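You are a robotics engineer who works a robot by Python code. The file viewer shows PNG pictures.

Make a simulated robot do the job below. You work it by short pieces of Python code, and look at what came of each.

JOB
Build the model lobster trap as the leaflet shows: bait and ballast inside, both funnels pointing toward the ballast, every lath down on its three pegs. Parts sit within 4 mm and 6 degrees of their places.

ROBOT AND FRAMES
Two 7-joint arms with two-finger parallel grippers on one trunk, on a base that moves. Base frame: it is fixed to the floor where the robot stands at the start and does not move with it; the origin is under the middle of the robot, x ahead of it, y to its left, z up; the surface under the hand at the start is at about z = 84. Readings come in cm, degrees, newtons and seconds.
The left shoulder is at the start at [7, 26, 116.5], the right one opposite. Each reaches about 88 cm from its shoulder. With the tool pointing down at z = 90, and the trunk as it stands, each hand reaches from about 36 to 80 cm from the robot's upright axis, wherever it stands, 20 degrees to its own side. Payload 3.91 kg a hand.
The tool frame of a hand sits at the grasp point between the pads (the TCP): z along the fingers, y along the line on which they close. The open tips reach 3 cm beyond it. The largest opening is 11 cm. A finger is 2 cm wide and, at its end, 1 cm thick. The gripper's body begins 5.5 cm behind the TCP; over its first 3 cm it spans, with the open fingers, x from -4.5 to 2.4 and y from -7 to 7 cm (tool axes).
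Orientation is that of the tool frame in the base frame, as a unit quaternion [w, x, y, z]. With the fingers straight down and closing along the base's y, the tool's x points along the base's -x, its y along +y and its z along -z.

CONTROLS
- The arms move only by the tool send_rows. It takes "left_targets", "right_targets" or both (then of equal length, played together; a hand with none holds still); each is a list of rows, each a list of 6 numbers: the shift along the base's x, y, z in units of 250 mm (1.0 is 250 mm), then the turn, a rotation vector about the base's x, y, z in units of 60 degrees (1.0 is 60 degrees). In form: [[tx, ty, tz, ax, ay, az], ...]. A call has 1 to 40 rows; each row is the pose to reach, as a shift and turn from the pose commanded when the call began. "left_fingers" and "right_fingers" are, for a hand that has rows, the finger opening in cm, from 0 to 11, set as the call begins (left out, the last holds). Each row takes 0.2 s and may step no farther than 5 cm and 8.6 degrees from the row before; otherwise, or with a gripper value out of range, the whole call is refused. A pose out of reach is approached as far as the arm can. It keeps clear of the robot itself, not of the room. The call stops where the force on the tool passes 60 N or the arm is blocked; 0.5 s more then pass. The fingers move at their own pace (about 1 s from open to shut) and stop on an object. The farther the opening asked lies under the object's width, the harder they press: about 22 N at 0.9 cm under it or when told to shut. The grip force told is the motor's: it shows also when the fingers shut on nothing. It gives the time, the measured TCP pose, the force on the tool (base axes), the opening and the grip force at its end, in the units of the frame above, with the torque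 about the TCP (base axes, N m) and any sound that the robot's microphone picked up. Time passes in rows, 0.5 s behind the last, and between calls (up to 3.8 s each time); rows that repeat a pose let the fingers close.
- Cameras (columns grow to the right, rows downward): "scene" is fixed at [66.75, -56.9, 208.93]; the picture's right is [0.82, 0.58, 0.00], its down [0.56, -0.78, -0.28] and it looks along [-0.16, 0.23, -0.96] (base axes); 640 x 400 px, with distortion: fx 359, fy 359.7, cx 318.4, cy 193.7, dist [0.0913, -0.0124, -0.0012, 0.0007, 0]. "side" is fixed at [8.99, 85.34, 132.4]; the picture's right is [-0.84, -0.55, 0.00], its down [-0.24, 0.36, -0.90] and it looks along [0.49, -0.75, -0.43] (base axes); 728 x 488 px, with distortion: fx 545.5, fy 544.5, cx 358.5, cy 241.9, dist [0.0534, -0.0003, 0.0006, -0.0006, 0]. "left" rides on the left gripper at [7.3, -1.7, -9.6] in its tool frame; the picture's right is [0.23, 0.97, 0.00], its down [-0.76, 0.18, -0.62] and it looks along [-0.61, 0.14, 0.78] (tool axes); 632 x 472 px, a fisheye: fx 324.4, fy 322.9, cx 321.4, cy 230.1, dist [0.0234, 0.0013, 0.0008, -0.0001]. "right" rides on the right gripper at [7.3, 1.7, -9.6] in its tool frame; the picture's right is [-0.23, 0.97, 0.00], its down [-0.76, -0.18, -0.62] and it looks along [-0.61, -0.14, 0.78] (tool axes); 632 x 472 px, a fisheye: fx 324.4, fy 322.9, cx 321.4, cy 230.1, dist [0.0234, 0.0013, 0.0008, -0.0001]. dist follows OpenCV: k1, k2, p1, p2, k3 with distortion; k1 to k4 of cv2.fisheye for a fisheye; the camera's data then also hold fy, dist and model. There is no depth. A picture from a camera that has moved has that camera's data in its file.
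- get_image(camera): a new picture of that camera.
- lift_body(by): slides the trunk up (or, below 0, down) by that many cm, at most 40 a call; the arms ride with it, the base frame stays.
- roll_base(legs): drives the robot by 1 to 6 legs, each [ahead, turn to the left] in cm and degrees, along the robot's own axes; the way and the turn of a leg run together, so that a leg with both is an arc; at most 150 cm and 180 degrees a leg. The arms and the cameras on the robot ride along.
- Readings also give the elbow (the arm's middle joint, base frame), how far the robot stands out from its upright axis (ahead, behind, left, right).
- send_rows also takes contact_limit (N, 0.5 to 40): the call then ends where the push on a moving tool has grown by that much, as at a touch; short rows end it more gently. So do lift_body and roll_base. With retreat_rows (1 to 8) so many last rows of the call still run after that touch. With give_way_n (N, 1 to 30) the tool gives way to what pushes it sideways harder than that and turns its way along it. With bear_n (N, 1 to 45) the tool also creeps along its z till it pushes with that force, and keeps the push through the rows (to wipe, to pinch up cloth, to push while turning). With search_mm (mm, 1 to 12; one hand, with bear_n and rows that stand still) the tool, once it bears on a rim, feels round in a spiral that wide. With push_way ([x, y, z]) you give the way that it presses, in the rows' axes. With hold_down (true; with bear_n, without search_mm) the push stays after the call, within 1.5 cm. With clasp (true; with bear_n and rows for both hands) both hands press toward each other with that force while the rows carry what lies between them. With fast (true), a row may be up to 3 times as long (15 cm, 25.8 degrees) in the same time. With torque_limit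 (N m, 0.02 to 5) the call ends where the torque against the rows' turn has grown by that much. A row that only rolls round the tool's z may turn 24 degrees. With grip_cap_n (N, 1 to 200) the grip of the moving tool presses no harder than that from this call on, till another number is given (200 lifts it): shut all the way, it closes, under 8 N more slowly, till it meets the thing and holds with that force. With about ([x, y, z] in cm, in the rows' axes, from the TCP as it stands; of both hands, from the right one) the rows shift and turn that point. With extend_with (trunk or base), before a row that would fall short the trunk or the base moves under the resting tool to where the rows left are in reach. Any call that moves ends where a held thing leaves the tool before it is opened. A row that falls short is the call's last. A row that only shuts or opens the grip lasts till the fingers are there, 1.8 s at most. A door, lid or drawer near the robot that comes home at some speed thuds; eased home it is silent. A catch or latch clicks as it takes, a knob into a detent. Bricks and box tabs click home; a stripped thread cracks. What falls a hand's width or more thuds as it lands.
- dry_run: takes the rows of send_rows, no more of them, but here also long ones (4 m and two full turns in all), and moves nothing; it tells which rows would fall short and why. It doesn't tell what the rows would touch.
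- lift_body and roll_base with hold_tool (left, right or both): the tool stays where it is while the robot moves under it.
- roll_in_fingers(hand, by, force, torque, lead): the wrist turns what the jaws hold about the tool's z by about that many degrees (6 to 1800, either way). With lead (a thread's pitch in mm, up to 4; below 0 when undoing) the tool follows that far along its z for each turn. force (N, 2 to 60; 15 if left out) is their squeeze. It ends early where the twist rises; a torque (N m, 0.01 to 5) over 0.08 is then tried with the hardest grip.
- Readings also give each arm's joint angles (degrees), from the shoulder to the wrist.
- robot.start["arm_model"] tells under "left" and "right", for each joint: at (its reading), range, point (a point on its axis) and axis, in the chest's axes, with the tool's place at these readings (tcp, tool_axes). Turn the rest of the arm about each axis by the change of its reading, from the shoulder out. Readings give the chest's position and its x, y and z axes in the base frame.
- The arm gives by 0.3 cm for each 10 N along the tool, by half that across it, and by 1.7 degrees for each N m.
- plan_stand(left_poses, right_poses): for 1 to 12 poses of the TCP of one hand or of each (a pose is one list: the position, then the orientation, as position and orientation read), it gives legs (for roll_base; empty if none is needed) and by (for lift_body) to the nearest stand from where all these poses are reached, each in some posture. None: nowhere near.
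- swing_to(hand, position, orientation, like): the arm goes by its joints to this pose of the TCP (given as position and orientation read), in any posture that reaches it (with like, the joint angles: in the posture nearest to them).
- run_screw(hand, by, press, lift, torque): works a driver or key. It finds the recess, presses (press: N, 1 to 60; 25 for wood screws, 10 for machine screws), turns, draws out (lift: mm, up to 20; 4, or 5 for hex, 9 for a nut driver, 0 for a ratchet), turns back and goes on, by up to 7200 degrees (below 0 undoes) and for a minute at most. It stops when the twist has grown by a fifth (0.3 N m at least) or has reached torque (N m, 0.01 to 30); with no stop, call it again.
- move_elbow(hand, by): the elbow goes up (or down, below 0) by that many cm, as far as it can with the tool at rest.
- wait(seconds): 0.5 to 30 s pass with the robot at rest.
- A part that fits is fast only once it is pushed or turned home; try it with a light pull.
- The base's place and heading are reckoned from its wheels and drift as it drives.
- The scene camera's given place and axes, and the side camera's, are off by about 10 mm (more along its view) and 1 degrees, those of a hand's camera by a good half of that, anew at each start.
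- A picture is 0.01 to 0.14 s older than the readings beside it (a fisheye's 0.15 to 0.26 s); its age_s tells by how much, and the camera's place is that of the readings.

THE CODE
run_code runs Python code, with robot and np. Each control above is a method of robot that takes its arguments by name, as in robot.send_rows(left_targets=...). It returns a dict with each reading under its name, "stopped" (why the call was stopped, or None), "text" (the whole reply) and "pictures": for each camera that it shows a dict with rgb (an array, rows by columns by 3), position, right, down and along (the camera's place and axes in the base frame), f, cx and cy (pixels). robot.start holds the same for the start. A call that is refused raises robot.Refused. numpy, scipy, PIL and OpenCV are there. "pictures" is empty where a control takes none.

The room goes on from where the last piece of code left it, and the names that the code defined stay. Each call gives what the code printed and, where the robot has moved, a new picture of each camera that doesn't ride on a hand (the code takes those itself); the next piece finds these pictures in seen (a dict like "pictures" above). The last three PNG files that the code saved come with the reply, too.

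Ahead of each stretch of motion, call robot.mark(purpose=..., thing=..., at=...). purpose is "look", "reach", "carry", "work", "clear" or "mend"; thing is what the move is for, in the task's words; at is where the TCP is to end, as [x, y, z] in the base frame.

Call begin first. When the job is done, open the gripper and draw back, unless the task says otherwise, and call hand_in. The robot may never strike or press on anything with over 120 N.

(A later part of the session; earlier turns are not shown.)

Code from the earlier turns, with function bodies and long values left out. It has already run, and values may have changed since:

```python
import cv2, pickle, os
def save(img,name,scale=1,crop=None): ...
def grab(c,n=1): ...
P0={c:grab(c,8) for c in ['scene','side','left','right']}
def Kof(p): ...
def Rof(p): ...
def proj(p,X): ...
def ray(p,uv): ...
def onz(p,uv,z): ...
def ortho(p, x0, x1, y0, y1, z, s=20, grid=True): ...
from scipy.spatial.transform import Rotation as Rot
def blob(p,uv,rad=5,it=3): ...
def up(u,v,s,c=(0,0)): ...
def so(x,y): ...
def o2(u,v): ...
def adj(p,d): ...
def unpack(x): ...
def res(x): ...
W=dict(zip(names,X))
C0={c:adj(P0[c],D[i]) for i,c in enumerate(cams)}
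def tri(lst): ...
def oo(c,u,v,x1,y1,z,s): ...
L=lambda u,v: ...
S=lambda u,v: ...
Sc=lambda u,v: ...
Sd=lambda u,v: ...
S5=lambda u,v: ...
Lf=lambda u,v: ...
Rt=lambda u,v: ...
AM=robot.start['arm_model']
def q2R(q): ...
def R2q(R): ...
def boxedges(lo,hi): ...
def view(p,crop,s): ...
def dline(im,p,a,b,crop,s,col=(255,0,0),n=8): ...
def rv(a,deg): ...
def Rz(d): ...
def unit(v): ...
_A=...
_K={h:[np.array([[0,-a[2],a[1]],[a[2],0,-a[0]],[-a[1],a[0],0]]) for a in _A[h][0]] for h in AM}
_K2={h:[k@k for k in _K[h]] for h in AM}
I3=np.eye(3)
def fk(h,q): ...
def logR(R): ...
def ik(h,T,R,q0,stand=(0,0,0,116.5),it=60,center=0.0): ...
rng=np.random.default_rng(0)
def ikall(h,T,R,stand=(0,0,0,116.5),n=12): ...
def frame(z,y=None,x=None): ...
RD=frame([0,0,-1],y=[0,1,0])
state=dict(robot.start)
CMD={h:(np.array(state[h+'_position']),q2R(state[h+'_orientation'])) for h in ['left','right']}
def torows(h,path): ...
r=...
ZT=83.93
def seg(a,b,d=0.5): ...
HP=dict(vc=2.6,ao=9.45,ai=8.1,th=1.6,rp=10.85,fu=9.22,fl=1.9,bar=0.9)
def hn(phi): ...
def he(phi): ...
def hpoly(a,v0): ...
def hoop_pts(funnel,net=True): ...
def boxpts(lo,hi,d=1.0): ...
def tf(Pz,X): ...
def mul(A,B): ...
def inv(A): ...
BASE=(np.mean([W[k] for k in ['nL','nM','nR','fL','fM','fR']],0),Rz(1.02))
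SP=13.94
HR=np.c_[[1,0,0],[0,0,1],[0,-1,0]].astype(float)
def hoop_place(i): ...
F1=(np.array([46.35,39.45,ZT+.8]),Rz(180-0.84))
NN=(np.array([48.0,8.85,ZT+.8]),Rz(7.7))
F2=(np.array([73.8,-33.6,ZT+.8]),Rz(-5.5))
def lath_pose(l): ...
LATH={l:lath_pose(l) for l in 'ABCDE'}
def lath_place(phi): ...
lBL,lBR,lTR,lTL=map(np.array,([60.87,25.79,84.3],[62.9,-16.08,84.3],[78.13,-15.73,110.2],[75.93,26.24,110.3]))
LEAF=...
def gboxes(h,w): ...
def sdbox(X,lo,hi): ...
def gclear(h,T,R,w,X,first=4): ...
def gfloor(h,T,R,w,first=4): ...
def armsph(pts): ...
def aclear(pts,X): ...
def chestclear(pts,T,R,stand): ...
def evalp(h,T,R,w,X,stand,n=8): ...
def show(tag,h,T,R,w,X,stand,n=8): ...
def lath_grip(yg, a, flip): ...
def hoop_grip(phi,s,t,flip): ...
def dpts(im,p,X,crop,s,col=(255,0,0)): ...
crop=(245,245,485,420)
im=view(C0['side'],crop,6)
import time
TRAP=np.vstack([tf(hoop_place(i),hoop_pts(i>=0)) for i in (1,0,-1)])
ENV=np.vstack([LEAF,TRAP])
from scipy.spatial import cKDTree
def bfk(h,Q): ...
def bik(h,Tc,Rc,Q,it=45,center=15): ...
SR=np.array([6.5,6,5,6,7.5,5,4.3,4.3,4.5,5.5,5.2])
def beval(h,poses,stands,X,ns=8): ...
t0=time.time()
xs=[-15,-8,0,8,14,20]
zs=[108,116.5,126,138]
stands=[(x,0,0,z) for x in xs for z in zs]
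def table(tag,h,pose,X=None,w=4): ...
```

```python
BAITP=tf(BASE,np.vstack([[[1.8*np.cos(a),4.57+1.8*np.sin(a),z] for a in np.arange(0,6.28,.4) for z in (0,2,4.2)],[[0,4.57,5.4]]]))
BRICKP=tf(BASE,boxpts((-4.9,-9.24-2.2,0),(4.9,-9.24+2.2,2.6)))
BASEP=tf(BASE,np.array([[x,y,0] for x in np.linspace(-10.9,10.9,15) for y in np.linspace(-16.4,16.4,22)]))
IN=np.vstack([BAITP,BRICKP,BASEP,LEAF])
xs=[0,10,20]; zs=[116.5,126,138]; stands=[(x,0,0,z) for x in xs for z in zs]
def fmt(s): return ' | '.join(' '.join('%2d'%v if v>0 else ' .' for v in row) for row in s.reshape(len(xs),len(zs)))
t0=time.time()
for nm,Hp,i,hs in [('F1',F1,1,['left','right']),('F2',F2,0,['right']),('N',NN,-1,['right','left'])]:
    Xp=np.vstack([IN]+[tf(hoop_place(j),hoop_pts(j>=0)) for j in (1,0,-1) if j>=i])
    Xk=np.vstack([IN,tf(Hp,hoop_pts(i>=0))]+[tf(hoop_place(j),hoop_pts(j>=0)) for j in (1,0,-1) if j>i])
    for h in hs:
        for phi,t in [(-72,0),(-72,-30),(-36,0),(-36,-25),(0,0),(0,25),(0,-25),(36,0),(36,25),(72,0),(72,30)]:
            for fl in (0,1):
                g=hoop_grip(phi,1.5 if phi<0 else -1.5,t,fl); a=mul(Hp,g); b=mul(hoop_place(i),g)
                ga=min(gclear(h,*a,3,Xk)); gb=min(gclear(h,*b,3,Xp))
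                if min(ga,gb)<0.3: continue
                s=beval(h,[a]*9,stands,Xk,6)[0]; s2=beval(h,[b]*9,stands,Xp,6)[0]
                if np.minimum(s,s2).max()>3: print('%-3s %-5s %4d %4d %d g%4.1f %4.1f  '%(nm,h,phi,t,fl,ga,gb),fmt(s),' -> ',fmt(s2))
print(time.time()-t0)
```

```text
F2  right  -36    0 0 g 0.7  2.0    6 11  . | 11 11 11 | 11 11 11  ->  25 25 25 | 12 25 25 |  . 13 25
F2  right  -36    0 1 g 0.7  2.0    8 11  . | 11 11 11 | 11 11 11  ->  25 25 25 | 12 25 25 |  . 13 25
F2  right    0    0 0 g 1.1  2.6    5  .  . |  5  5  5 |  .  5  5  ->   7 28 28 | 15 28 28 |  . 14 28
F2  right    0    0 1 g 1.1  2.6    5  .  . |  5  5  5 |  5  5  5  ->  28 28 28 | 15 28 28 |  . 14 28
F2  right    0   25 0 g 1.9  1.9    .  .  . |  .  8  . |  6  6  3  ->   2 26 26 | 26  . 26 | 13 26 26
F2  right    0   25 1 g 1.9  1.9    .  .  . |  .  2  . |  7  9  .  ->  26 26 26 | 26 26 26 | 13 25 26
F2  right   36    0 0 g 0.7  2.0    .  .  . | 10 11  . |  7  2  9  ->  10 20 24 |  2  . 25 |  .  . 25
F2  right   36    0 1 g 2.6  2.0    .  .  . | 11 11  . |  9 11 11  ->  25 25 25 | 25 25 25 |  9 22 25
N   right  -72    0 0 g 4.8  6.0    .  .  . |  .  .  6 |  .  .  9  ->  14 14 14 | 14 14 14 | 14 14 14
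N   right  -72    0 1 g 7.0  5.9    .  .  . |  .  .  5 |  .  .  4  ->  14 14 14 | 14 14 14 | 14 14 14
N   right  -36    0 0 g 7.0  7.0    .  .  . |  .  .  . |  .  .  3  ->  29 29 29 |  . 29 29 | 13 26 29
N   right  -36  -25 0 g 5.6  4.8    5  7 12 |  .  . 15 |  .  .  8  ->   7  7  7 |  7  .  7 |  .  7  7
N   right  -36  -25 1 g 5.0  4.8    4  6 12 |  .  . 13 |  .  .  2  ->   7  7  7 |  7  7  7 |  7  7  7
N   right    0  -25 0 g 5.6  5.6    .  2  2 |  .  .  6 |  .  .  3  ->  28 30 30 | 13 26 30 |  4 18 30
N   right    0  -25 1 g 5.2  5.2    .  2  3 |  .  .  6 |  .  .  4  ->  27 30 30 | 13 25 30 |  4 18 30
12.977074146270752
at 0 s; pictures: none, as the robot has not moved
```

```python
Xp=np.vstack([IN,tf(hoop_place(1),hoop_pts(1))]); Xk=np.vstack([IN,tf(F1,hoop_pts(1))])
for phi in (-72,-36,0,36,72):
    for t in (-40,-25,0,25,40):
        o=[]
        for fl in (0,1):
            g=hoop_grip(phi,1.5 if phi<0 else -1.5,t,fl); a=mul(F1,g); b=mul(hoop_place(1),g)
            o.append('pick %4.1f place %4.1f fing %4.1f'%(min(gclear('right',*a,3,Xk)),min(gclear('right',*b,3,Xp)),min(gclear('right',*a,2.6,tf(F1,hoop_pts(1)[-21:]),0)[:4])))
        print(phi,t,o,np.round(b[1][:,2],2))
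```

```text
-72 -40 ['pick  4.0 place -2.2 fing  3.6', 'pick  3.6 place -2.2 fing  3.6'] [0.18 0.77 0.61]
-72 -25 ['pick  3.3 place -1.8 fing  3.0', 'pick  3.3 place -1.8 fing  3.0'] [0.11 0.91 0.4 ]
-72 0 ['pick  2.6 place -0.8 fing  2.5', 'pick  2.6 place  0.9 fing  2.5'] [-0.02  1.    0.  ]
-72 25 ['pick  2.3 place  2.2 fing  2.5', 'pick  2.3 place  2.2 fing  2.5'] [-0.15  0.9  -0.4 ]
-72 40 ['pick  2.5 place  2.5 fing  2.7', 'pick  2.5 place  2.5 fing  2.7'] [-0.21  0.76 -0.61]
-36 -40 ['pick  3.1 place  0.2 fing  1.9', 'pick  3.0 place  0.2 fing  1.9'] [0.51 0.78 0.38]
-36 -25 ['pick  2.6 place  0.7 fing  1.4', 'pick  2.6 place  0.7 fing  1.4'] [0.33 0.91 0.25]
-36 0 ['pick  2.6 place  0.7 fing  1.0', 'pick  2.6 place  0.7 fing  1.0'] [-0.02  1.    0.  ]
-36 25 ['pick  2.5 place  1.7 fing  1.2', 'pick  2.5 place  1.7 fing  1.2'] [-0.36  0.9  -0.25]
-36 40 ['pick  2.8 place  2.8 fing  1.8', 'pick  2.8 place  2.8 fing  1.8'] [-0.53  0.76 -0.38]
0 -40 ['pick -0.2 place  3.8 fing  2.3', 'pick  3.9 place  3.8 fing  2.3'] [0.63 0.78 0.  ]
0 -25 ['pick  3.1 place  1.9 fing  1.5', 'pick  3.1 place  1.9 fing  1.5'] [0.41 0.91 0.  ]
0 0 ['pick  2.6 place  0.3 fing  0.5', 'pick  2.6 place  0.3 fing  0.5'] [-0.02  1.    0.  ]
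0 25 ['pick  1.9 place  0.4 fing  0.5', 'pick  1.9 place  0.4 fing  0.5'] [-0.44  0.9   0.  ]
0 40 ['pick  1.9 place  1.7 fing  0.7', 'pick  1.9 place  1.7 fing  0.7'] [-0.66  0.75  0.  ]
36 -40 ['pick  2.8 place  2.8 fing  1.7', 'pick  2.8 place  2.8 fing  1.7'] [ 0.51  0.78 -0.38]
36 -25 ['pick  2.5 place  1.7 fing  1.2', 'pick  2.5 place  1.7 fing  1.2'] [ 0.33  0.91 -0.25]
36 0 ['pick  2.6 place  0.7 fing  1.0', 'pick  2.6 place  0.7 fing  1.0'] [-0.02  1.    0.  ]
36 25 ['pick  2.6 place  0.7 fing  1.3', 'pick  2.6 place  0.7 fing  1.3'] [-0.36  0.9   0.25]
36 40 ['pick  3.0 place  0.2 fing  1.9', 'pick  3.1 place -0.3 fing  1.9'] [-0.53  0.76  0.38]
72 -40 ['pick  2.5 place  2.5 fing  2.7', 'pick  2.5 place  2.5 fing  2.7'] [ 0.18  0.77 -0.61]
72 -25 ['pick  2.3 place  2.2 fing  2.5', 'pick  2.3 place  2.2 fing  2.5'] [ 0.11  0.91 -0.4 ]
72 0 ['pick  2.6 place  0.9 fing  2.5', 'pick  2.6 place -1.2 fing  2.5'] [-0.02  1.    0.  ]
72 25 ['pick  3.3 place -1.8 fing  3.0', 'pick  3.3 place -1.8 fing  3.0'] [-0.15  0.9   0.4 ]
72 40 ['pick  3.6 place -2.2 fing  3.6', 'pick  4.0 place -2.2 fing  3.6'] [-0.21  0.76  0.61]
at 0 s; pictures: none, as the robot has not moved
```

```python
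stands=[(x,0,th,z) for x in (0,8,15) for th in (12,22,35) for z in (116.5,130)]
print(stands)
def fmt(s): return ' | '.join(' '.join('%2d'%v if v>0 else ' .' for v in row) for row in s.reshape(3,-1))
t0=time.time()
for nm,Hp,i in [('F1',F1,1),('F2',F2,0),('N',NN,-1)]:
    Xp=np.vstack([IN]+[tf(hoop_place(j),hoop_pts(j>=0)) for j in (1,0,-1) if j>=i])
    Xk=np.vstack([IN,tf(Hp,hoop_pts(i>=0))]+[tf(hoop_place(j),hoop_pts(j>=0)) for j in (1,0,-1) if j>i])
    for phi,t in [(-72,25),(-36,25),(-36,0),(-36,-25),(0,-25),(0,0),(0,25),(36,0),(36,-25),(72,-25)]:
        for fl in (0,1):
            h='right'
            g=hoop_grip(phi,1.5 if phi<0 else -1.5,t,fl); a=mul(Hp,g); b=mul(hoop_place(i),g)
            ga=min(gclear(h,*a,3,Xk)); gb=min(gclear(h,*b,3,Xp))
            if min(ga,gb)<0.6: continue
            s=beval(h,[a]*len(stands),stands,Xk,8)[0]; s2=beval(h,[b]*len(stands),stands,Xp,8)[0]
            if np.minimum(s,s2).max()>3: print('%-3s %4d %4d %d g%4.1f %4.1f  '%(nm,phi,t,fl,ga,gb),fmt(s),' -> ',fmt(s2))
print(time.time()-t0)
```

```text
[(0, 0, 12, 116.5), (0, 0, 12, 130), (0, 0, 22, 116.5), (0, 0, 22, 130), (0, 0, 35, 116.5), (0, 0, 35, 130), (8, 0, 12, 116.5), (8, 0, 12, 130), (8, 0, 22, 116.5), (8, 0, 22, 130), (8, 0, 35, 116.5), (8, 0, 35, 130), (15, 0, 12, 116.5), (15, 0, 12, 130), (15, 0, 22, 116.5), (15, 0, 22, 130), (15, 0, 35, 116.5), (15, 0, 35, 130)]
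F1   -72   25 0 g 2.3  2.2    3  . 19 16 23 30 |  5  4 17 17 22 27 |  2  4 13 15 21 23  ->  10 27  3 21  . 14 |  . 16  . 10  .  6 |  .  8  .  4  .  2
F1   -72   25 1 g 2.3  2.2    3  . 19 16 20 23 |  5  4  . 17 18 12 |  3  4 13 15 15 17  ->  10 27  3 21  . 14 |  . 16  . 10  .  6 |  .  8  .  4  .  2
F1   -36   25 0 g 2.5  1.7    2  4 14 16 16 16 |  .  5  7 11 14 12 |  .  5  2  2  8  9  ->  27 30 18 30 10 26 | 11 27  4 21  . 15 |  . 17  . 11  .  7
F1   -36   25 1 g 2.5  1.7    3  5  7 16  2 16 |  .  5  2 13  .  3 |  .  4  2  1  7  8  ->  27 30 18 30 10 25 | 11 27  4 21  . 15 |  . 17  . 11  .  7
F1   -36    0 0 g 2.6  0.7    .  .  2  . 15  6 |  .  .  .  2  . 15 |  .  .  2  . 15 15  ->  11 11 10 11  4 11 |  4 11  . 11  . 11 |  . 11  . 11  . 11
F1   -36    0 1 g 2.6  0.7    .  .  2  .  .  9 |  .  .  .  2  .  4 |  .  .  .  .  .  2  ->  11 11 10 11  4 11 |  4 11  . 11  . 11 |  . 11  . 11  . 11
F1     0  -25 0 g 3.1  1.9    .  .  2  . 19 18 |  .  .  5  . 22 20 |  .  .  7  2 25 23  ->   . 21  . 20  . 16 |  . 16  . 13  . 10 |  . 11  .  9  .  9
F1     0  -25 1 g 3.1  1.9    .  .  2  . 12  8 |  .  .  .  . 23 15 |  .  .  6  2  . 21  ->   5 21  . 20  . 16 |  . 17  . 13  . 10 |  . 11  .  9  .  9
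F1    36    0 0 g 2.6  0.7    .  .  2  . 17 15 |  .  .  .  . 15 14 |  .  .  .  .  .  8  ->   4 11  2 11  . 11 |  . 11  . 11  2 11 |  . 11  . 11  . 11
F1    36    0 1 g 2.6  0.7    .  .  .  . 18 18 |  .  .  .  . 14 14 |  .  .  .  .  8  8  ->  11 11 11 11 11 11 | 11 11 10 11  4 11 |  6 11  . 11  . 11
F1    36  -25 0 g 2.5  1.7    2  . 18 14 25 24 |  4  . 18 16 26 26 |  3  . 14 13 14 23  ->   . 12  2  7  . 11 |  . 12  . 11  .  7 |  .  .  .  .  .  2
F1    36  -25 1 g 2.5  1.7    2  . 18 13 30 30 |  .  . 17 15 30 30 |  2  2 14 13 15 24  ->  12 28  5 22  . 16 |  . 17  . 11  .  7 |  .  8  .  5  .  2
F1    72  -25 0 g 2.3  2.2    5  3 17 16 24 27 |  2  3 12 14 23 26 |  .  .  6  9 17 21  ->  29 30 21 29 13 26 | 14 24  7  .  . 16 |  2 18  . 12  .  6
F1    72  -25 1 g 2.3  2.2    5  3 17 16 26 30 |  2  . 12 13 25 27 |  .  .  6  9  . 21  ->  30 30 21 30 13 28 | 14 30  6 24  . 17 |  2 20  . 14  .  9
F2   -36    0 0 g 0.7  2.0   10 11  9 11  5 11 | 11 11  9 11 11 11 | 11 11 11 11 11 11  ->  21 25 16 25 14 25 |  8 25  4 25  4 25 |  . 21  . 20  . 21
F2   -36    0 1 g 0.7  2.0   11 11 11 11 11 11 | 11 11 11 11 11 11 | 11 11 11 11 11 11  ->  20 25 16 25 14 25 |  8 25  5 25  4 25 |  . 21  . 20  . 21
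F2     0    0 0 g 1.1  2.6    5  5  5  5  5  5 |  5  5  5  5  5  5 |  5  5  5  5  2  5  ->  24  .  7 28 16 28 | 11 28  7 28  6 27 |  2  .  . 21  .  .
F2     0    0 1 g 1.1  2.6    5  5  5  5  5  5 |  5  5  5  5  5  5 |  5  5  5  5  5  5  ->  24 28 19 28 16 28 | 11 28  7 27  5 27 |  2 22  . 20  . 10
F2     0   25 0 g 1.9  1.9    .  .  .  .  .  2 |  .  3  7  2  .  7 |  8  6 11  9  8  9  ->  26 26 26 26 21 26 | 26 26 20 26 17 26 | 13 26  9 26  7 26
F2     0   25 1 g 1.9  1.9    .  .  .  .  .  . |  . 10  5  . 16  4 | 11  9  4 12 10 13  ->  26 26 26 26 26 26 | 26 26 19 26 17 26 | 13 26  9 26  7 26
F2    36    0 0 g 0.7  2.0   11  .  2 11 11 11 | 11 11 11 11  9 10 |  7  5 11  2 10  7  ->   6 22  2 25  7 22 |  . 22  . 24  . 24 |  . 23  . 25  5 11
F2    36    0 1 g 2.6  2.0    .  . 11 11 11 11 |  5 11 11 11 11 11 |  9 11 11 11 10 11  ->  25 25 25 25 25 25 | 20 25 16 25 13 25 |  9 25  6 25  5 25
N    -72   25 0 g 5.2  5.2    .  .  .  2 11  8 |  .  .  2  . 13  9 |  .  .  .  .  5  8  ->  24 30 24 30 17 30 | 15 30 14 29 16 30 |  7 23  7 24 12 29
N    -72   25 1 g 5.6  5.6    .  .  3  .  . 11 |  .  .  2  . 15 12 |  .  .  .  .  8  7  ->  26 30 23 30 25 30 | 15 30 14 29 16 30 |  7 23  7 24 12 26
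N    -36   25 0 g 5.2  5.2    .  .  3  .  9  7 |  .  .  .  2  2  8 |  .  .  .  .  .  2  ->  28 29 30 30 30 30 | 27  . 24 30 24 30 | 16 30 15 29 17 30
N    -36   25 1 g 5.6  5.6    .  .  .  . 15 13 |  .  .  5  2  . 15 |  .  .  3  2 19 16  ->  26 30 30 30 30 30 | 27 30 23 30 25 30 | 16 30 15 30 17 30
N    -36    0 0 g 7.0  7.0    .  6  7  9  .  . |  2  2  2  5  6  2 |  .  .  5  . 16  8  ->  29 29 29 29 15  8 | 24 29 14 29 11  2 | 16 29 16 29 10  4
N    -36    0 1 g 7.0  7.0    6  5 18 15 18 17 |  3  3  . 13 19 16 |  .  .  6  7 16 15  ->  29 29 29 29 19  8 | 24 29 14 29 13  2 | 16 29 16 29  2  7
N    -36  -25 0 g 5.6  4.8    2 14  2  9 13  4 |  .  4  .  .  . 11 |  .  .  .  .  .  .  ->   7  7  7  7  7  7 |  7  7  7  7  7  2 |  7  7  7  7  2  2
N    -36  -25 1 g 5.0  4.8   13 17 17 16 14 14 |  3  3  8 10  8  . |  .  .  .  2  .  2  ->   7  7  7  7  7  7 |  7  7  7  7  7  3 |  7  7  7  7  .  2
N      0  -25 0 g 5.6  5.6    2 11  8  .  . 10 |  .  .  2  2  7  6 |  .  .  .  .  .  .  ->  22 30 21 26 17 15 | 12 28 13 18 10  8 |  7 28  9 10  3  2
N      0  -25 1 g 5.2  5.2    2 12  8  8 12  9 |  .  .  2  .  7  5 |  .  .  .  .  .  .  ->  22 30 21 19 16 15 | 12 30 13 17 10  7 |  7 28  9 10  3  2
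N      0    0 0 g 7.0  7.0    2  2 13  6 22 13 |  2  3 12  . 20 21 |  .  .  7  6 18  .  ->  30 30 20 30 15 11 | 25 30 24 20 13  3 | 17 25 17 30  .  2
N      0    0 1 g 7.0  7.0    5  3 17 15 17 17 |  3  2 13 13 19 16 |  .  .  7  8 19 15  ->  30 30 30 30 15 10 | 26 30 25 30 13  2 | 17 30 14 30  6  2
N      0   25 0 g 5.0  5.0    .  .  8  2  9  4 |  2  .  .  2 19 10 |  2  .  . 11 21 18  ->  27 21 26 23 22 20 | 30 30 30 30 28 19 | 26 30  4  5 25 30
N      0   25 1 g 5.6  5.6    .  . 15  9 19 18 |  2  .  . 14 22 21 |  4  2 16 14 16 21  ->  27 23 26 24 22 20 | 30 30 30 30  . 16 | 26 30 24 30 25 30
N     36    0 0 g 7.0  7.0    3  . 18  7 19 21 |  4  1 16 15 19 19 |  2  . 12  .  . 17  ->  15 24 20 23 20 18 | 10 29 14 22 12 10 |  9 26 13  2  2  3
N     36    0 1 g 7.0  7.0    4  . 16 14 16 17 |  5  4 17 15 18 17 |  2  2 12 12 19  .  ->  29 29 29 29 19 19 | 29 29 29 29 13  7 | 25 29 23 29 14  2
N     36  -25 0 g 5.6  5.6    .  3  3  3  .  . |  .  0  .  .  .  6 |  .  .  .  .  .  .  ->   9 19  5 21  2 15 |  . 17  .  .  .  . |  . 21  4 15  5  5
N     36  -25 1 g 5.2  5.2    .  3  3  4  9  6 |  .  .  .  . 10  6 |  .  .  .  .  2  2  ->  29 30 25 30 26 16 | 16 30 15 30 17 10 |  8 24  8 25  5  4
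N     72  -25 0 g 5.6  5.6    .  .  .  3  7  5 |  .  1  .  . 10  6 |  .  .  .  . 11  .  ->  26 22 30 24 30 29 | 29 16 26 21 26 23 | 18 11 17 15 18 18
N     72  -25 1 g 5.2  5.2    .  .  .  3  .  . |  .  0  .  .  9  6 |  .  .  .  . 10  .  ->  30 30 30 30 30 29 | 30 30 26 30 27 22 | 19 30 17 30 19 18
19.03162693977356
at 0 s; pictures: none, as the robot has not moved
```

```python
def interp(a,b,s): 
    return (a[0]+(b[0]-a[0])*s, Rot.from_rotvec(Rot.from_matrix(b[1]@a[1].T).as_rotvec()*s).as_matrix()@a[1])
def dense(keys,n=60,smooth=0):
    out=[keys[0]]
    for a,b in zip(keys[:-1],keys[1:]):
        L=max(np.linalg.norm(b[0]-a[0])/0.25,np.degrees(np.linalg.norm(logR(b[1]@a[1].T)))/0.45,1)
        out+=[interp(a,b,s) for s in np.linspace(0,1,int(np.ceil(L))+1)[1:]]
    if smooth:
        T=np.array([p[0] for p in out]); Q=Rot.from_matrix(np.array([p[1] for p in out])).as_quat()
        for i in range(1,len(Q)):
            if Q[i]@Q[i-1]<0: Q[i]*=-1
        N=len(T); o=[]
        for i in range(N):
            k=min(smooth,i,N-1-i); o.append((T[i-k:i+k+1].mean(0),Rot.from_quat(Q[i-k:i+k+1].mean(0)).as_matrix()))
        out=o
    return out
def mkpath(keys,v=3.5,w=7.0,smooth=14,ease=True):
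    d=dense(keys,smooth=smooth)
    c=np.r_[0,np.cumsum([max(np.linalg.norm(b[0]-a[0])/v,np.degrees(np.linalg.norm(logR(b[1]@a[1].T)))/w,1e-6) for a,b in zip(d[:-1],d[1:])])]
    n=int(np.ceil(c[-1]+(1.5 if ease else 0)))
    wts=np.ones(n)
    if ease and n>=4: wts[0]=0.5; wts[-1]=0.3; wts[-2]=0.7
    s=np.cumsum(wts)/wts.sum()*c[-1]
    out=[]
    for x in s:
        i=min(np.searchsorted(c,x),len(d)-1); i=max(i,1)
        out.append(interp(d[i-1],d[i],np.clip((x-c[i-1])/(c[i]-c[i-1]),0,1)))
    return out
def curstand():
    c=np.array(state['chest position']); ax=np.array(state['chest axes'])[0]
    return (c[0],c[1],np.degrees(np.arctan2(ax[1],ax[0])),c[2])
def track(h,path,q0=None,stand=None,X=None,w=4,held=None,verbose=True,every=3):
    q=np.array(state[h+'_joint angles'] if q0 is None else q0,float); stand=stand or curstand(); X=ENV if X is None else X
    rg=_A[h][5]; worst=[0,99,99,99,99,99]; tr=cKDTree(X)
    for i,(T,R) in enumerate(path):
        q,e,pts,axs=ik(h,T,R,q,stand,22,6)
        m=np.minimum(q-rg[:,0],rg[:,1]-q).min(); a=aclear(pts,X); g=min(gclear(h,T,R,w,X)); c=chestclear(pts,T,R,stand)
        hc=99 if held is None else tr.query(tf((T,R),held))[0].min()
        worst=[max(worst[0],e),min(worst[1],m),min(worst[2],a),min(worst[3],g),min(worst[4],c),min(worst[5],hc)]
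        if verbose and (i%every==0 or i==len(path)-1): print('  %2d'%i,np.round(T,1),np.round(q).astype(int),'e%.1f m%.0f arm%.1f grip%.1f chest%.1f held%.1f'%(e,m,a,g,c,hc),np.round(pts[3]))
    return q,np.round(worst,1)
def downR(yaw,tilt=0): # tilt>0: wrist toward the camera side
    return Rz(yaw)@rv([0,1,0],-tilt)@RD
S0=curstand(); X1=np.vstack([LEAF,BASEP,tf(F1,hoop_pts(1)),tf(NN,hoop_pts(0))])
bait=np.array([69.08,35.64,88.13]); spike=np.array([46.82,-9.25,91.28])
for tilt in (0,20,-20):
  for yaw in (0,-45,-90,-135,180,135):
    R=downR(yaw,tilt); T=bait+[0,0,-3.0]-3*R[:,2]
    p=mkpath([CMD['left'],(np.array([52,20,108.]),interp(CMD['left'],(T,R),0.6)[1]),(T+[0,0,8],R),(T,R)])
    q,wv=track('left',p,X=X1,verbose=False); print(tilt,yaw,np.round(q),wv,len(p))
```

```text
0 0 [ 112.   19. -145.   87.  -46.    5. -170.] [15.1  2.   7.3  2.8  9.4 99. ] 20
0 -45 [  80.   17. -145.    4.   82.  113. -126.] [18.7  2.   7.1  3.9  9.4 99. ] 20
0 -90 [ -64.  145.   15.  141.   82. -113.  -46.] [70.3  2.  14.9  3.7  9.4 99. ] 20
0 -135 [-64. 145.  33.  84. -36.  19.   8.] [47.   2.  14.2  2.7  9.2 99. ] 23
0 180 [  95.   14. -133.   33.  -70.   37.  -67.] [ 0.   9.   4.9  2.3  8.9 99. ] 30
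0 135 [  96.   15. -134.   34.  -68.   38. -110.] [ 0.  10.6  5.   0.8  9.2 99. ] 23
20 0 [ 111.   19. -145.   96.  -50.  -17. -170.] [11.9  2.   9.7  3.9  9.3 99. ] 20
20 -45 [ 150.   10. -145.  120.   25.   44. -170.] [59.7  2.  11.5  6.3  9.3 99. ] 20
20 -90 [-64. 145.  23.  78. -16.  34.  60.] [71.7  2.   9.7  6.4  9.4 99. ] 20
20 -135 [  77.   12.   14.    9.   -0. -103. -148.] [104.3   2.  -10.    3.4   0.5  99. ] 23
20 180 [  91.   11.   -4.    4.  -20.  -91. -170.] [ 72.6   2.  -11.2   1.4   8.9  99. ] 30
20 135 [ 115.   21. -145.   91.  -30.   32.  -53.] [36.8  2.  -3.5 -0.8  9.1 99. ] 23
-20 0 [ 108.   22. -145.   70.  -36.   36. -170.] [18.1  2.   5.   1.9  9.6 99. ] 20
-20 -45 [  81.   12. -145.    4.   82.  113. -142.] [24.8  2.   3.   0.8  9.6 99. ] 20
-20 -90 [ -64.  145.    6.   48.   82.  101. -170.] [31.6  2.  22.4  0.1  9.5 99. ] 20
-20 -135 [ -64.  137.   21.  136.   82. -113. -102.] [67.2  2.  13.8  0.8  9.2 99. ] 23
-20 180 [  93.   38. -105.   73.  -62.   -6.  -54.] [ 0.  16.3  8.8  3.9  8.9 99. ] 30
-20 135 [  93.   38. -107.   62.  -58.   15. -106.] [ 0.  18.  11.8  5.5  9.2 99. ] 23
at 0 s; pictures: none, as the robot has not moved
```

```python
def meas(h): return (np.array(state[h+'_position'],float),q2R(state[h+'_orientation']))
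def torows(h,path):
    T0,R0=meas(h); rows=[]; prev=np.zeros(3)
    for T,R in path:
        v=Rot.from_matrix(R@R0.T).as_rotvec()
        rows.append(list(map(float,np.r_[(T-T0)/25,np.degrees(v)/60])))
    return rows
def upd(r):
    for k,v in r.items():
        if k not in ('pictures','text'): state[k]=v
def brief(r,hs):
    print('t',r.get('time_s'),'stopped:',r['stopped'])
    for h in hs: print(' ',h,r[h+'_position'],'F',r[h+'_wrist_force'],'M',r[h+'_moment'],'w',r[h+'_gripper_width'],'g',r[h+'_grip_force'],'q',np.round(r[h+'_joint angles']).astype(int).tolist())
    known=set(robot.start.keys())
    ex={k:v for k,v in r.items() if k not in known}
    if ex: print('  extra',ex)
    print('  chest',r['chest position'],'base',r['robot x, y, heading'])
def dry(**paths):
    r=robot.dry_run(**{h+'_targets':torows(h,p) for h,p in paths.items()}); print('DRY',r['text']); return 'fall short' not in r['text']
def send(left=None,right=None,lf=None,rf=None,**kw):
    a={}; n=max(len(left or []),len(right or []))
    for h,p,f in (('left',left,lf),('right',right,rf)):
        if p is not None:
            p=list(p)+[p[-1]]*(n-len(p)); a[h+'_targets']=torows(h,p)
            if f is not None: a[h+'_fingers']=float(f)
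    r=robot.send_rows(**a,**kw); upd(r); brief(r,[h for h,p in (('left',left),('right',right)) if p is not None]); return r
def sh(p,d): return (p[0]+np.array(d,float),p[1])
def back(p,d): return (p[0]-d*p[1][:,2],p[1])
Rb=downR(150,-20); Gb=(bait+[0,0,-2.6]-3*Rb[:,2]+[0,0,0],Rb)
Gb=(bait+[0,0,-1.2]-1.6*Rb[:,2],Rb)
pre=back(Gb,8)
p1=mkpath([meas('left'),(np.array([50,22,108.]),interp(meas('left'),pre,0.7)[1]),pre],v=4,w=8)
q,wv=track('left',p1,X=X1,w=7); print(wv,len(p1)); dry(left=p1+[Gb])
Rs=downR(165,-20); Gs=(np.r_[spike[:2],90.1]+[0,0,-1.2]-1.6*Rs[:,2],Rs)
p2=mkpath([Gb,sh(Gb,[-3,0,9]),(np.array([52,20,101.]),Rb),sh(Gs,[0,0,10])])
q,wv=track('left',p2+[Gs],q0=q,X=X1); print(wv)
brick=np.array([80.12,35.47,86.5]); Rk=downR(146.5,-38); Gk=(brick+[0,0,-0.9]-1.8*Rk[:,2],Rk)
p3=mkpath([Gs,sh(Gs,[0,0,8]),(np.array([54,24,102.]),downR(150,-30)),back(Gk,9),Gk])
q,wv=track('left',p3,q0=q,X=X1,w=8); print(wv)
cr=tf(BASE,[0,-9.24,2.6]); Rc_=downR(181.02,-38); Gc=(cr+[0,0,-0.9]-1.8*Rc_[:,2],Rc_)
p4=mkpath([Gk,sh(Gk,[-4,2,7]),(np.array([58,34,100.]),Rk),(np.array([47,5,101.]),downR(170,-38)),sh(Gc,[0,0,8]),Gc])
q,wv=track('left',p4,q0=q,X=np.vstack([X1,BAITP])); print(wv)
```

```text
0 [ 32.4  -0.6 114. ] [ 139    3  -93  119  -60   41 -140] e0.0 m24 arm34.6 grip33.6 chest9.0 held99.0 [ 32.  25. 145.]
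   3 [ 36.5   4.7 112.6] [ 135   13  -97  122  -61   36 -125] e0.0 m22 arm33.9 grip32.0 chest14.0 held99.0 [ 34.  32. 143.]
   6 [ 40.7  10.  111.2] [ 132   23 -101  123  -63   31 -112] e0.0 m21 arm33.0 grip29.6 chest18.3 held99.0 [ 34.  38. 140.]
   9 [ 44.8  15.4 109.8] [ 129   32 -104  122  -65   26 -100] e0.0 m19 arm32.1 grip25.0 chest21.0 held99.0 [ 34.  44. 137.]
  12 [ 49.   20.7 108.3] [ 126   39 -107  118  -67   21  -89] e0.0 m17 arm28.8 grip21.2 chest24.4 held99.0 [ 33.  48. 134.]
  15 [ 56.   27.7 103.5] [ 118   44 -110  105  -67   14  -85] e0.0 m17 arm21.9 grip13.5 chest30.9 held99.0 [ 33.  50. 129.]
  18 [63.7 34.9 97.8] [ 108   45 -110   85  -64   11  -84] e0.0 m20 arm16.5 grip7.8 chest33.7 held99.0 [ 35.  50. 124.]
  20 [66.2 37.3 96. ] [ 104   43 -108   76  -64   10  -85] e0.0 m20 arm15.6 grip8.6 chest34.5 held99.0 [ 36.  50. 123.]
[ 0.  16.6 15.6  7.8  9.  99. ] 21
DRY every row is in reach
   0 [68.1 35.9 90. ] [  96   40 -107   70  -59    8  -87] e0.0 m25 arm11.5 grip5.2 chest34.6 held99.0 [ 38.  48. 119.]
   3 [63.5 33.5 98. ] [ 105   44 -103   86  -68    6  -76] e0.0 m16 arm16.0 grip7.3 chest33.6 held99.0 [ 35.  50. 123.]
   6 [57.  25.9 99.7] [ 110   43 -104  107  -69    2  -54] e0.0 m15 arm19.8 grip10.9 chest31.1 held99.0 [ 35.  49. 126.]
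   9 [ 51.6  17.5 100.9] [ 115   33 -105  120  -68    0  -31] e0.0 m16 arm25.3 grip16.6 chest24.6 held99.0 [ 38.  44. 130.]
  12 [ 49.6   7.5 100.7] [ 117   16 -107  119  -66   -1  -11] e0.0 m18 arm27.6 grip18.7 chest22.2 held99.0 [ 41.  34. 133.]
  15 [ 47.6  -2.4 100.5] [ 119   -1 -107  110  -65    1    4] e0.0 m19 arm27.3 grip18.5 chest19.7 held99.0 [ 41.  22. 134.]
  18 [ 46.3  -9.1 100.4] [ 120  -12 -106  101  -65    5    9] e0.0 m11 arm27.2 grip18.4 chest17.8 held99.0 [ 39.  15. 134.]
  19 [46.3 -9.1 90.4] [ 108  -15 -113  100  -64   -7    9] e0.0 m8 arm17.2 grip8.4 chest19.2 held99.0 [ 42.  14. 126.]
[ 0.   8.2 11.5  5.2 17.8 99. ]
   0 [46.3 -9.1 92.1] [ 109  -14 -110  100  -66   -6    9] e0.0 m9 arm18.8 grip10.1 chest19.1 held99.0 [ 41.  14. 127.]
   3 [47.4 -4.3 98.9] [ 117   -5 -107  109  -65   -2    7] e0.0 m18 arm25.5 grip16.8 chest19.2 held99.0 [ 41.  20. 133.]
   6 [ 49.7   5.5 100. ] [ 118   12 -109  120  -63   -7   -5] e0.0 m21 arm26.6 grip17.8 chest21.2 held99.0 [ 41.  31. 133.]
   9 [ 52.   15.2 101. ] [ 116   31 -108  124  -63   -9  -24] e0.0 m20 arm25.5 grip17.5 chest23.1 held99.0 [ 38.  43. 131.]
  12 [ 55.2  24.6 101.5] [ 112   48 -105  119  -62   -6  -49] e0.0 m22 arm22.8 grip14.6 chest27.7 held99.0 [ 33.  52. 126.]
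  15 [62.8 30.5 98.6] [ 102   51 -100  100  -56   -3  -72] e0.0 m28 arm18.1 grip9.6 chest33.9 held99.0 [ 33.  54. 121.]
  18 [70.6 36.2 95.6] [ 94  48 -97  75 -51   6 -92] e0.0 m33 arm15.7 grip7.2 chest35.5 held99.0 [ 35.  52. 118.]
  21 [77.5 37.2 89.7] [  87   35  -98   45  -45   18 -105] e0.0 m39 arm12.9 grip8.6 chest35.3 held99.0 [ 40.  45. 114.]
  23 [79.2 36.1 87. ] [  84   28 -100   32  -42   23 -107] e0.0 m30 arm11.3 grip8.6 chest34.6 held99.0 [ 42.  41. 112.]
[ 0.   8.9 11.3  7.2 18.6 99. ]
   0 [78.4 36.5 88.5] [  85   31  -97   39  -44   19 -107] e0.0 m37 arm11.9 grip8.4 chest35.0 held99.0 [ 41.  43. 113.]
   3 [71.3 37.1 95.4] [ 90  48 -89  72 -53   6 -98] e0.0 m31 arm16.3 grip7.9 chest35.8 held99.0 [ 35.  52. 116.]
   6 [61.6 34.9 98.7] [ 92  60 -86 101 -58  -3 -83] e0.0 m26 arm19.5 grip12.1 chest35.4 held99.0 [ 29.  57. 117.]
   9 [ 55.5  27.4 100.2] [ 97  57 -88 122 -64 -15 -55] e0.0 m20 arm20.1 grip12.2 chest28.3 held99.0 [ 30.  56. 119.]
  12 [ 51.8  17.7 100.6] [ 109   37 -101  132  -70  -25  -17] e0.0 m12 arm22.6 grip15.2 chest20.7 held99.0 [ 38.  46. 126.]
  15 [ 48.1   7.9 100.9] [ 121    9 -113  134  -70  -24   21] e0.0 m10 arm25.2 grip17.2 chest15.4 held99.0 [ 40.  29. 135.]
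  18 [ 46.7  -2.3 100. ] [ 124  -11 -113  121  -69  -17   34] e0.0 m12 arm22.5 grip13.1 chest12.8 held99.0 [ 38.  16. 136.]
  21 [ 46.4 -12.6  98.5] [101 -21 -91  96 -82 -24  26] e9.3 m2 arm20.6 grip11.5 chest14.1 held99.0 [ 41.  10. 123.]
  24 [ 46.  -22.5  95.9] [ 96 -21 -91  87 -82 -30  13] e6.6 m2 arm17.5 grip11.8 chest17.8 held99.0 [ 41.  10. 120.]
  27 [ 46.  -23.1  89. ] [ 78 -21 -88  81 -82 -49   1] e6.7 m2 arm11.0 grip4.9 chest18.3 held99.0 [ 41.  10. 110.]
[ 9.3  2.  11.   4.9 12.1 99. ]
at 0 s; pictures: scene, side
```

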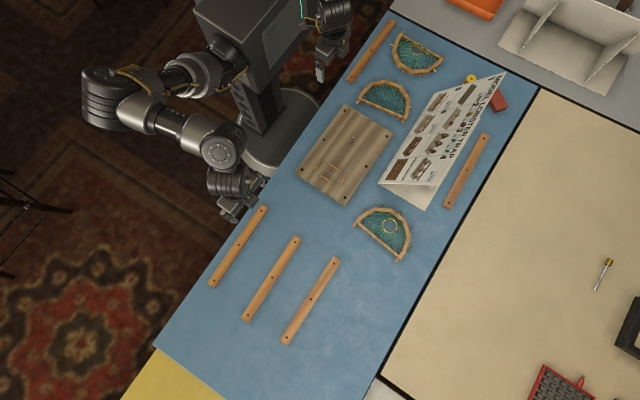

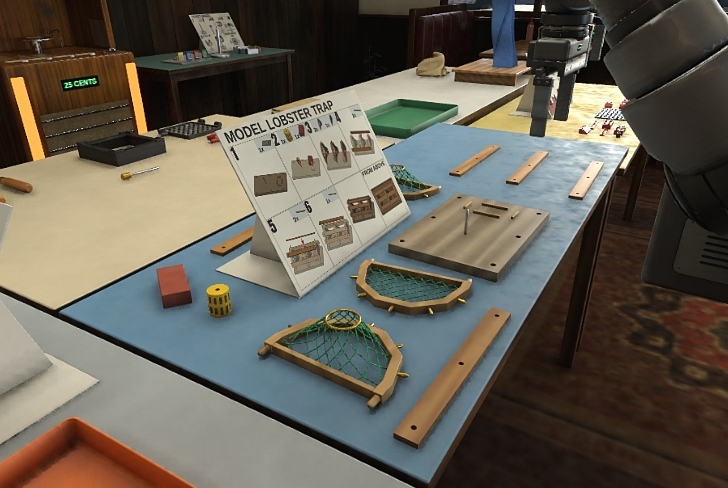

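```python
stands=[(0,0,th,z) for th in (0,-6,-12) for z in (108,116.5,125,133)]
def brickgrip(c,yaw,tilt,off=0):
    R=downR(yaw,tilt); return (c+[0,0,-0.9]-1.8*R[:,2]+off*(Rz(yaw)@[1,0,0]),R)
for off in (0,2):
  for tilt in (-10,-17,-24,-31,-38):
    s=beval('left',[brickgrip(brick,146.5,tilt,off)]*12,stands,X1,10)[0]; s2=beval('left',[brickgrip(cr,181,tilt,off)]*12,stands,X1,10)[0]
    print(off,tilt,fmt(s),' -> ',fmt(s2))
```

```text
0 -10  .  .  .  . |  9  .  .  . |  0  0 13  .  ->   .  .  .  . |  .  .  .  . |  .  .  .  .
0 -17  .  .  .  . |  9 12  .  . | 17 19 13  .  ->   .  .  .  . |  .  .  .  . |  .  .  2  4
0 -24 17 18  .  . | 25 22 20  . | 20 27 26 11  ->   .  .  .  . |  .  .  .  . |  .  .  5  6
0 -31 24 25  .  . | 27 30 28  . | 25 30 30 27  ->   .  .  .  . |  .  .  2  2 |  .  .  8  8
0 -38 30 29 21  . | 30 30 30  . | 30 30 30 30  ->   .  .  .  . |  .  2  3  3 |  .  .  9  9
2 -10  .  .  .  . | 11 13  .  . |  2 13  9  .  ->   .  .  .  . |  .  .  .  . |  .  .  .  .
2 -17  . 15  .  . | 10 16 22  . | 16 22 23 14  ->   .  .  .  . |  .  .  .  . |  .  .  2  4
2 -24 18 26  8  . | 22 28 22  . | 19 25 30 26  ->   .  .  .  . |  .  .  .  . |  .  .  4  7
2 -31 29 28 23  . | 26 30 30 14 | 24 30 30 30  ->   .  .  .  . |  .  .  2  3 |  .  .  .  8
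2 -38 30 30 25  . | 30 30 30 19 | 30 30 30 30  ->   .  .  .  . |  .  2  3  3 |  .  .  9  9
at 0 s; pictures: none, as the robot has not moved
```

```python
# hand camera corrections, in the camera's own axes
def dcam(p,q): 
    R=Rof(p).T; return (R.T@(q['position']-p['position']), R.T@Rof(q).T)
HC={h:dcam(P0[h],C0[h]) for h in ['left','right']}
ODO=(np.zeros(3),np.eye(3))   # world <- odometry
def campose(p,h,hc=None,odo=None):
    R=Rof(p).T; U,_,Vt=np.linalg.svd(R); R=U@Vt
    T,R=mul(ODO if odo is None else odo,mul((np.array(p['position'],float),R),HC[h] if hc is None else hc))
    q=dict(p); q['position']=T; q['right'],q['down'],q['along']=R.T; return q
SHOTS=[]
def shot(c,n=6):
    p=grab(c,n)
    if c in HC:
        q=campose(p,c); q['raw']={k:v for k,v in p.items() if k!='rgb'}; q['hand']=c; q['tool']=meas(c); SHOTS.append(q); return q
    q=dict(C0[c]); q['rgb']=p['rgb']; return q
robot.mark(purpose='reach',thing='bait',at=Gb[0].tolist())
r=send(left=p1,lf=7)
l1=shot('left')
crop=(0,0,632,472); im=view(l1,crop,2.4)
dpts(im,l1,[bait,W['E1'],W['D1'],W['D2'],W['D3'],W['nL'],W['fL']],crop,2.4); dpts(im,l1,tf(F1,hoop_pts(1)),crop,2.4); save(im,'a.png')
```

```text
t 4.7 stopped: None
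  left [66.22, 37.42, 95.84] F [0.3, -0.4, 0.2] M [-0.02, 0.0, 0.01] w 7.0 g 0.0 q [107, 42, -115, 76, -59, 13, -82]
  extra {"left joints allow a turn about the tool's z of": [100.0, -260.0]}
  chest [-0.0, 0.03, 116.7] base [0.26, 0.27, -0.0]
at 5 s; pictures: scene, side, a.png
```

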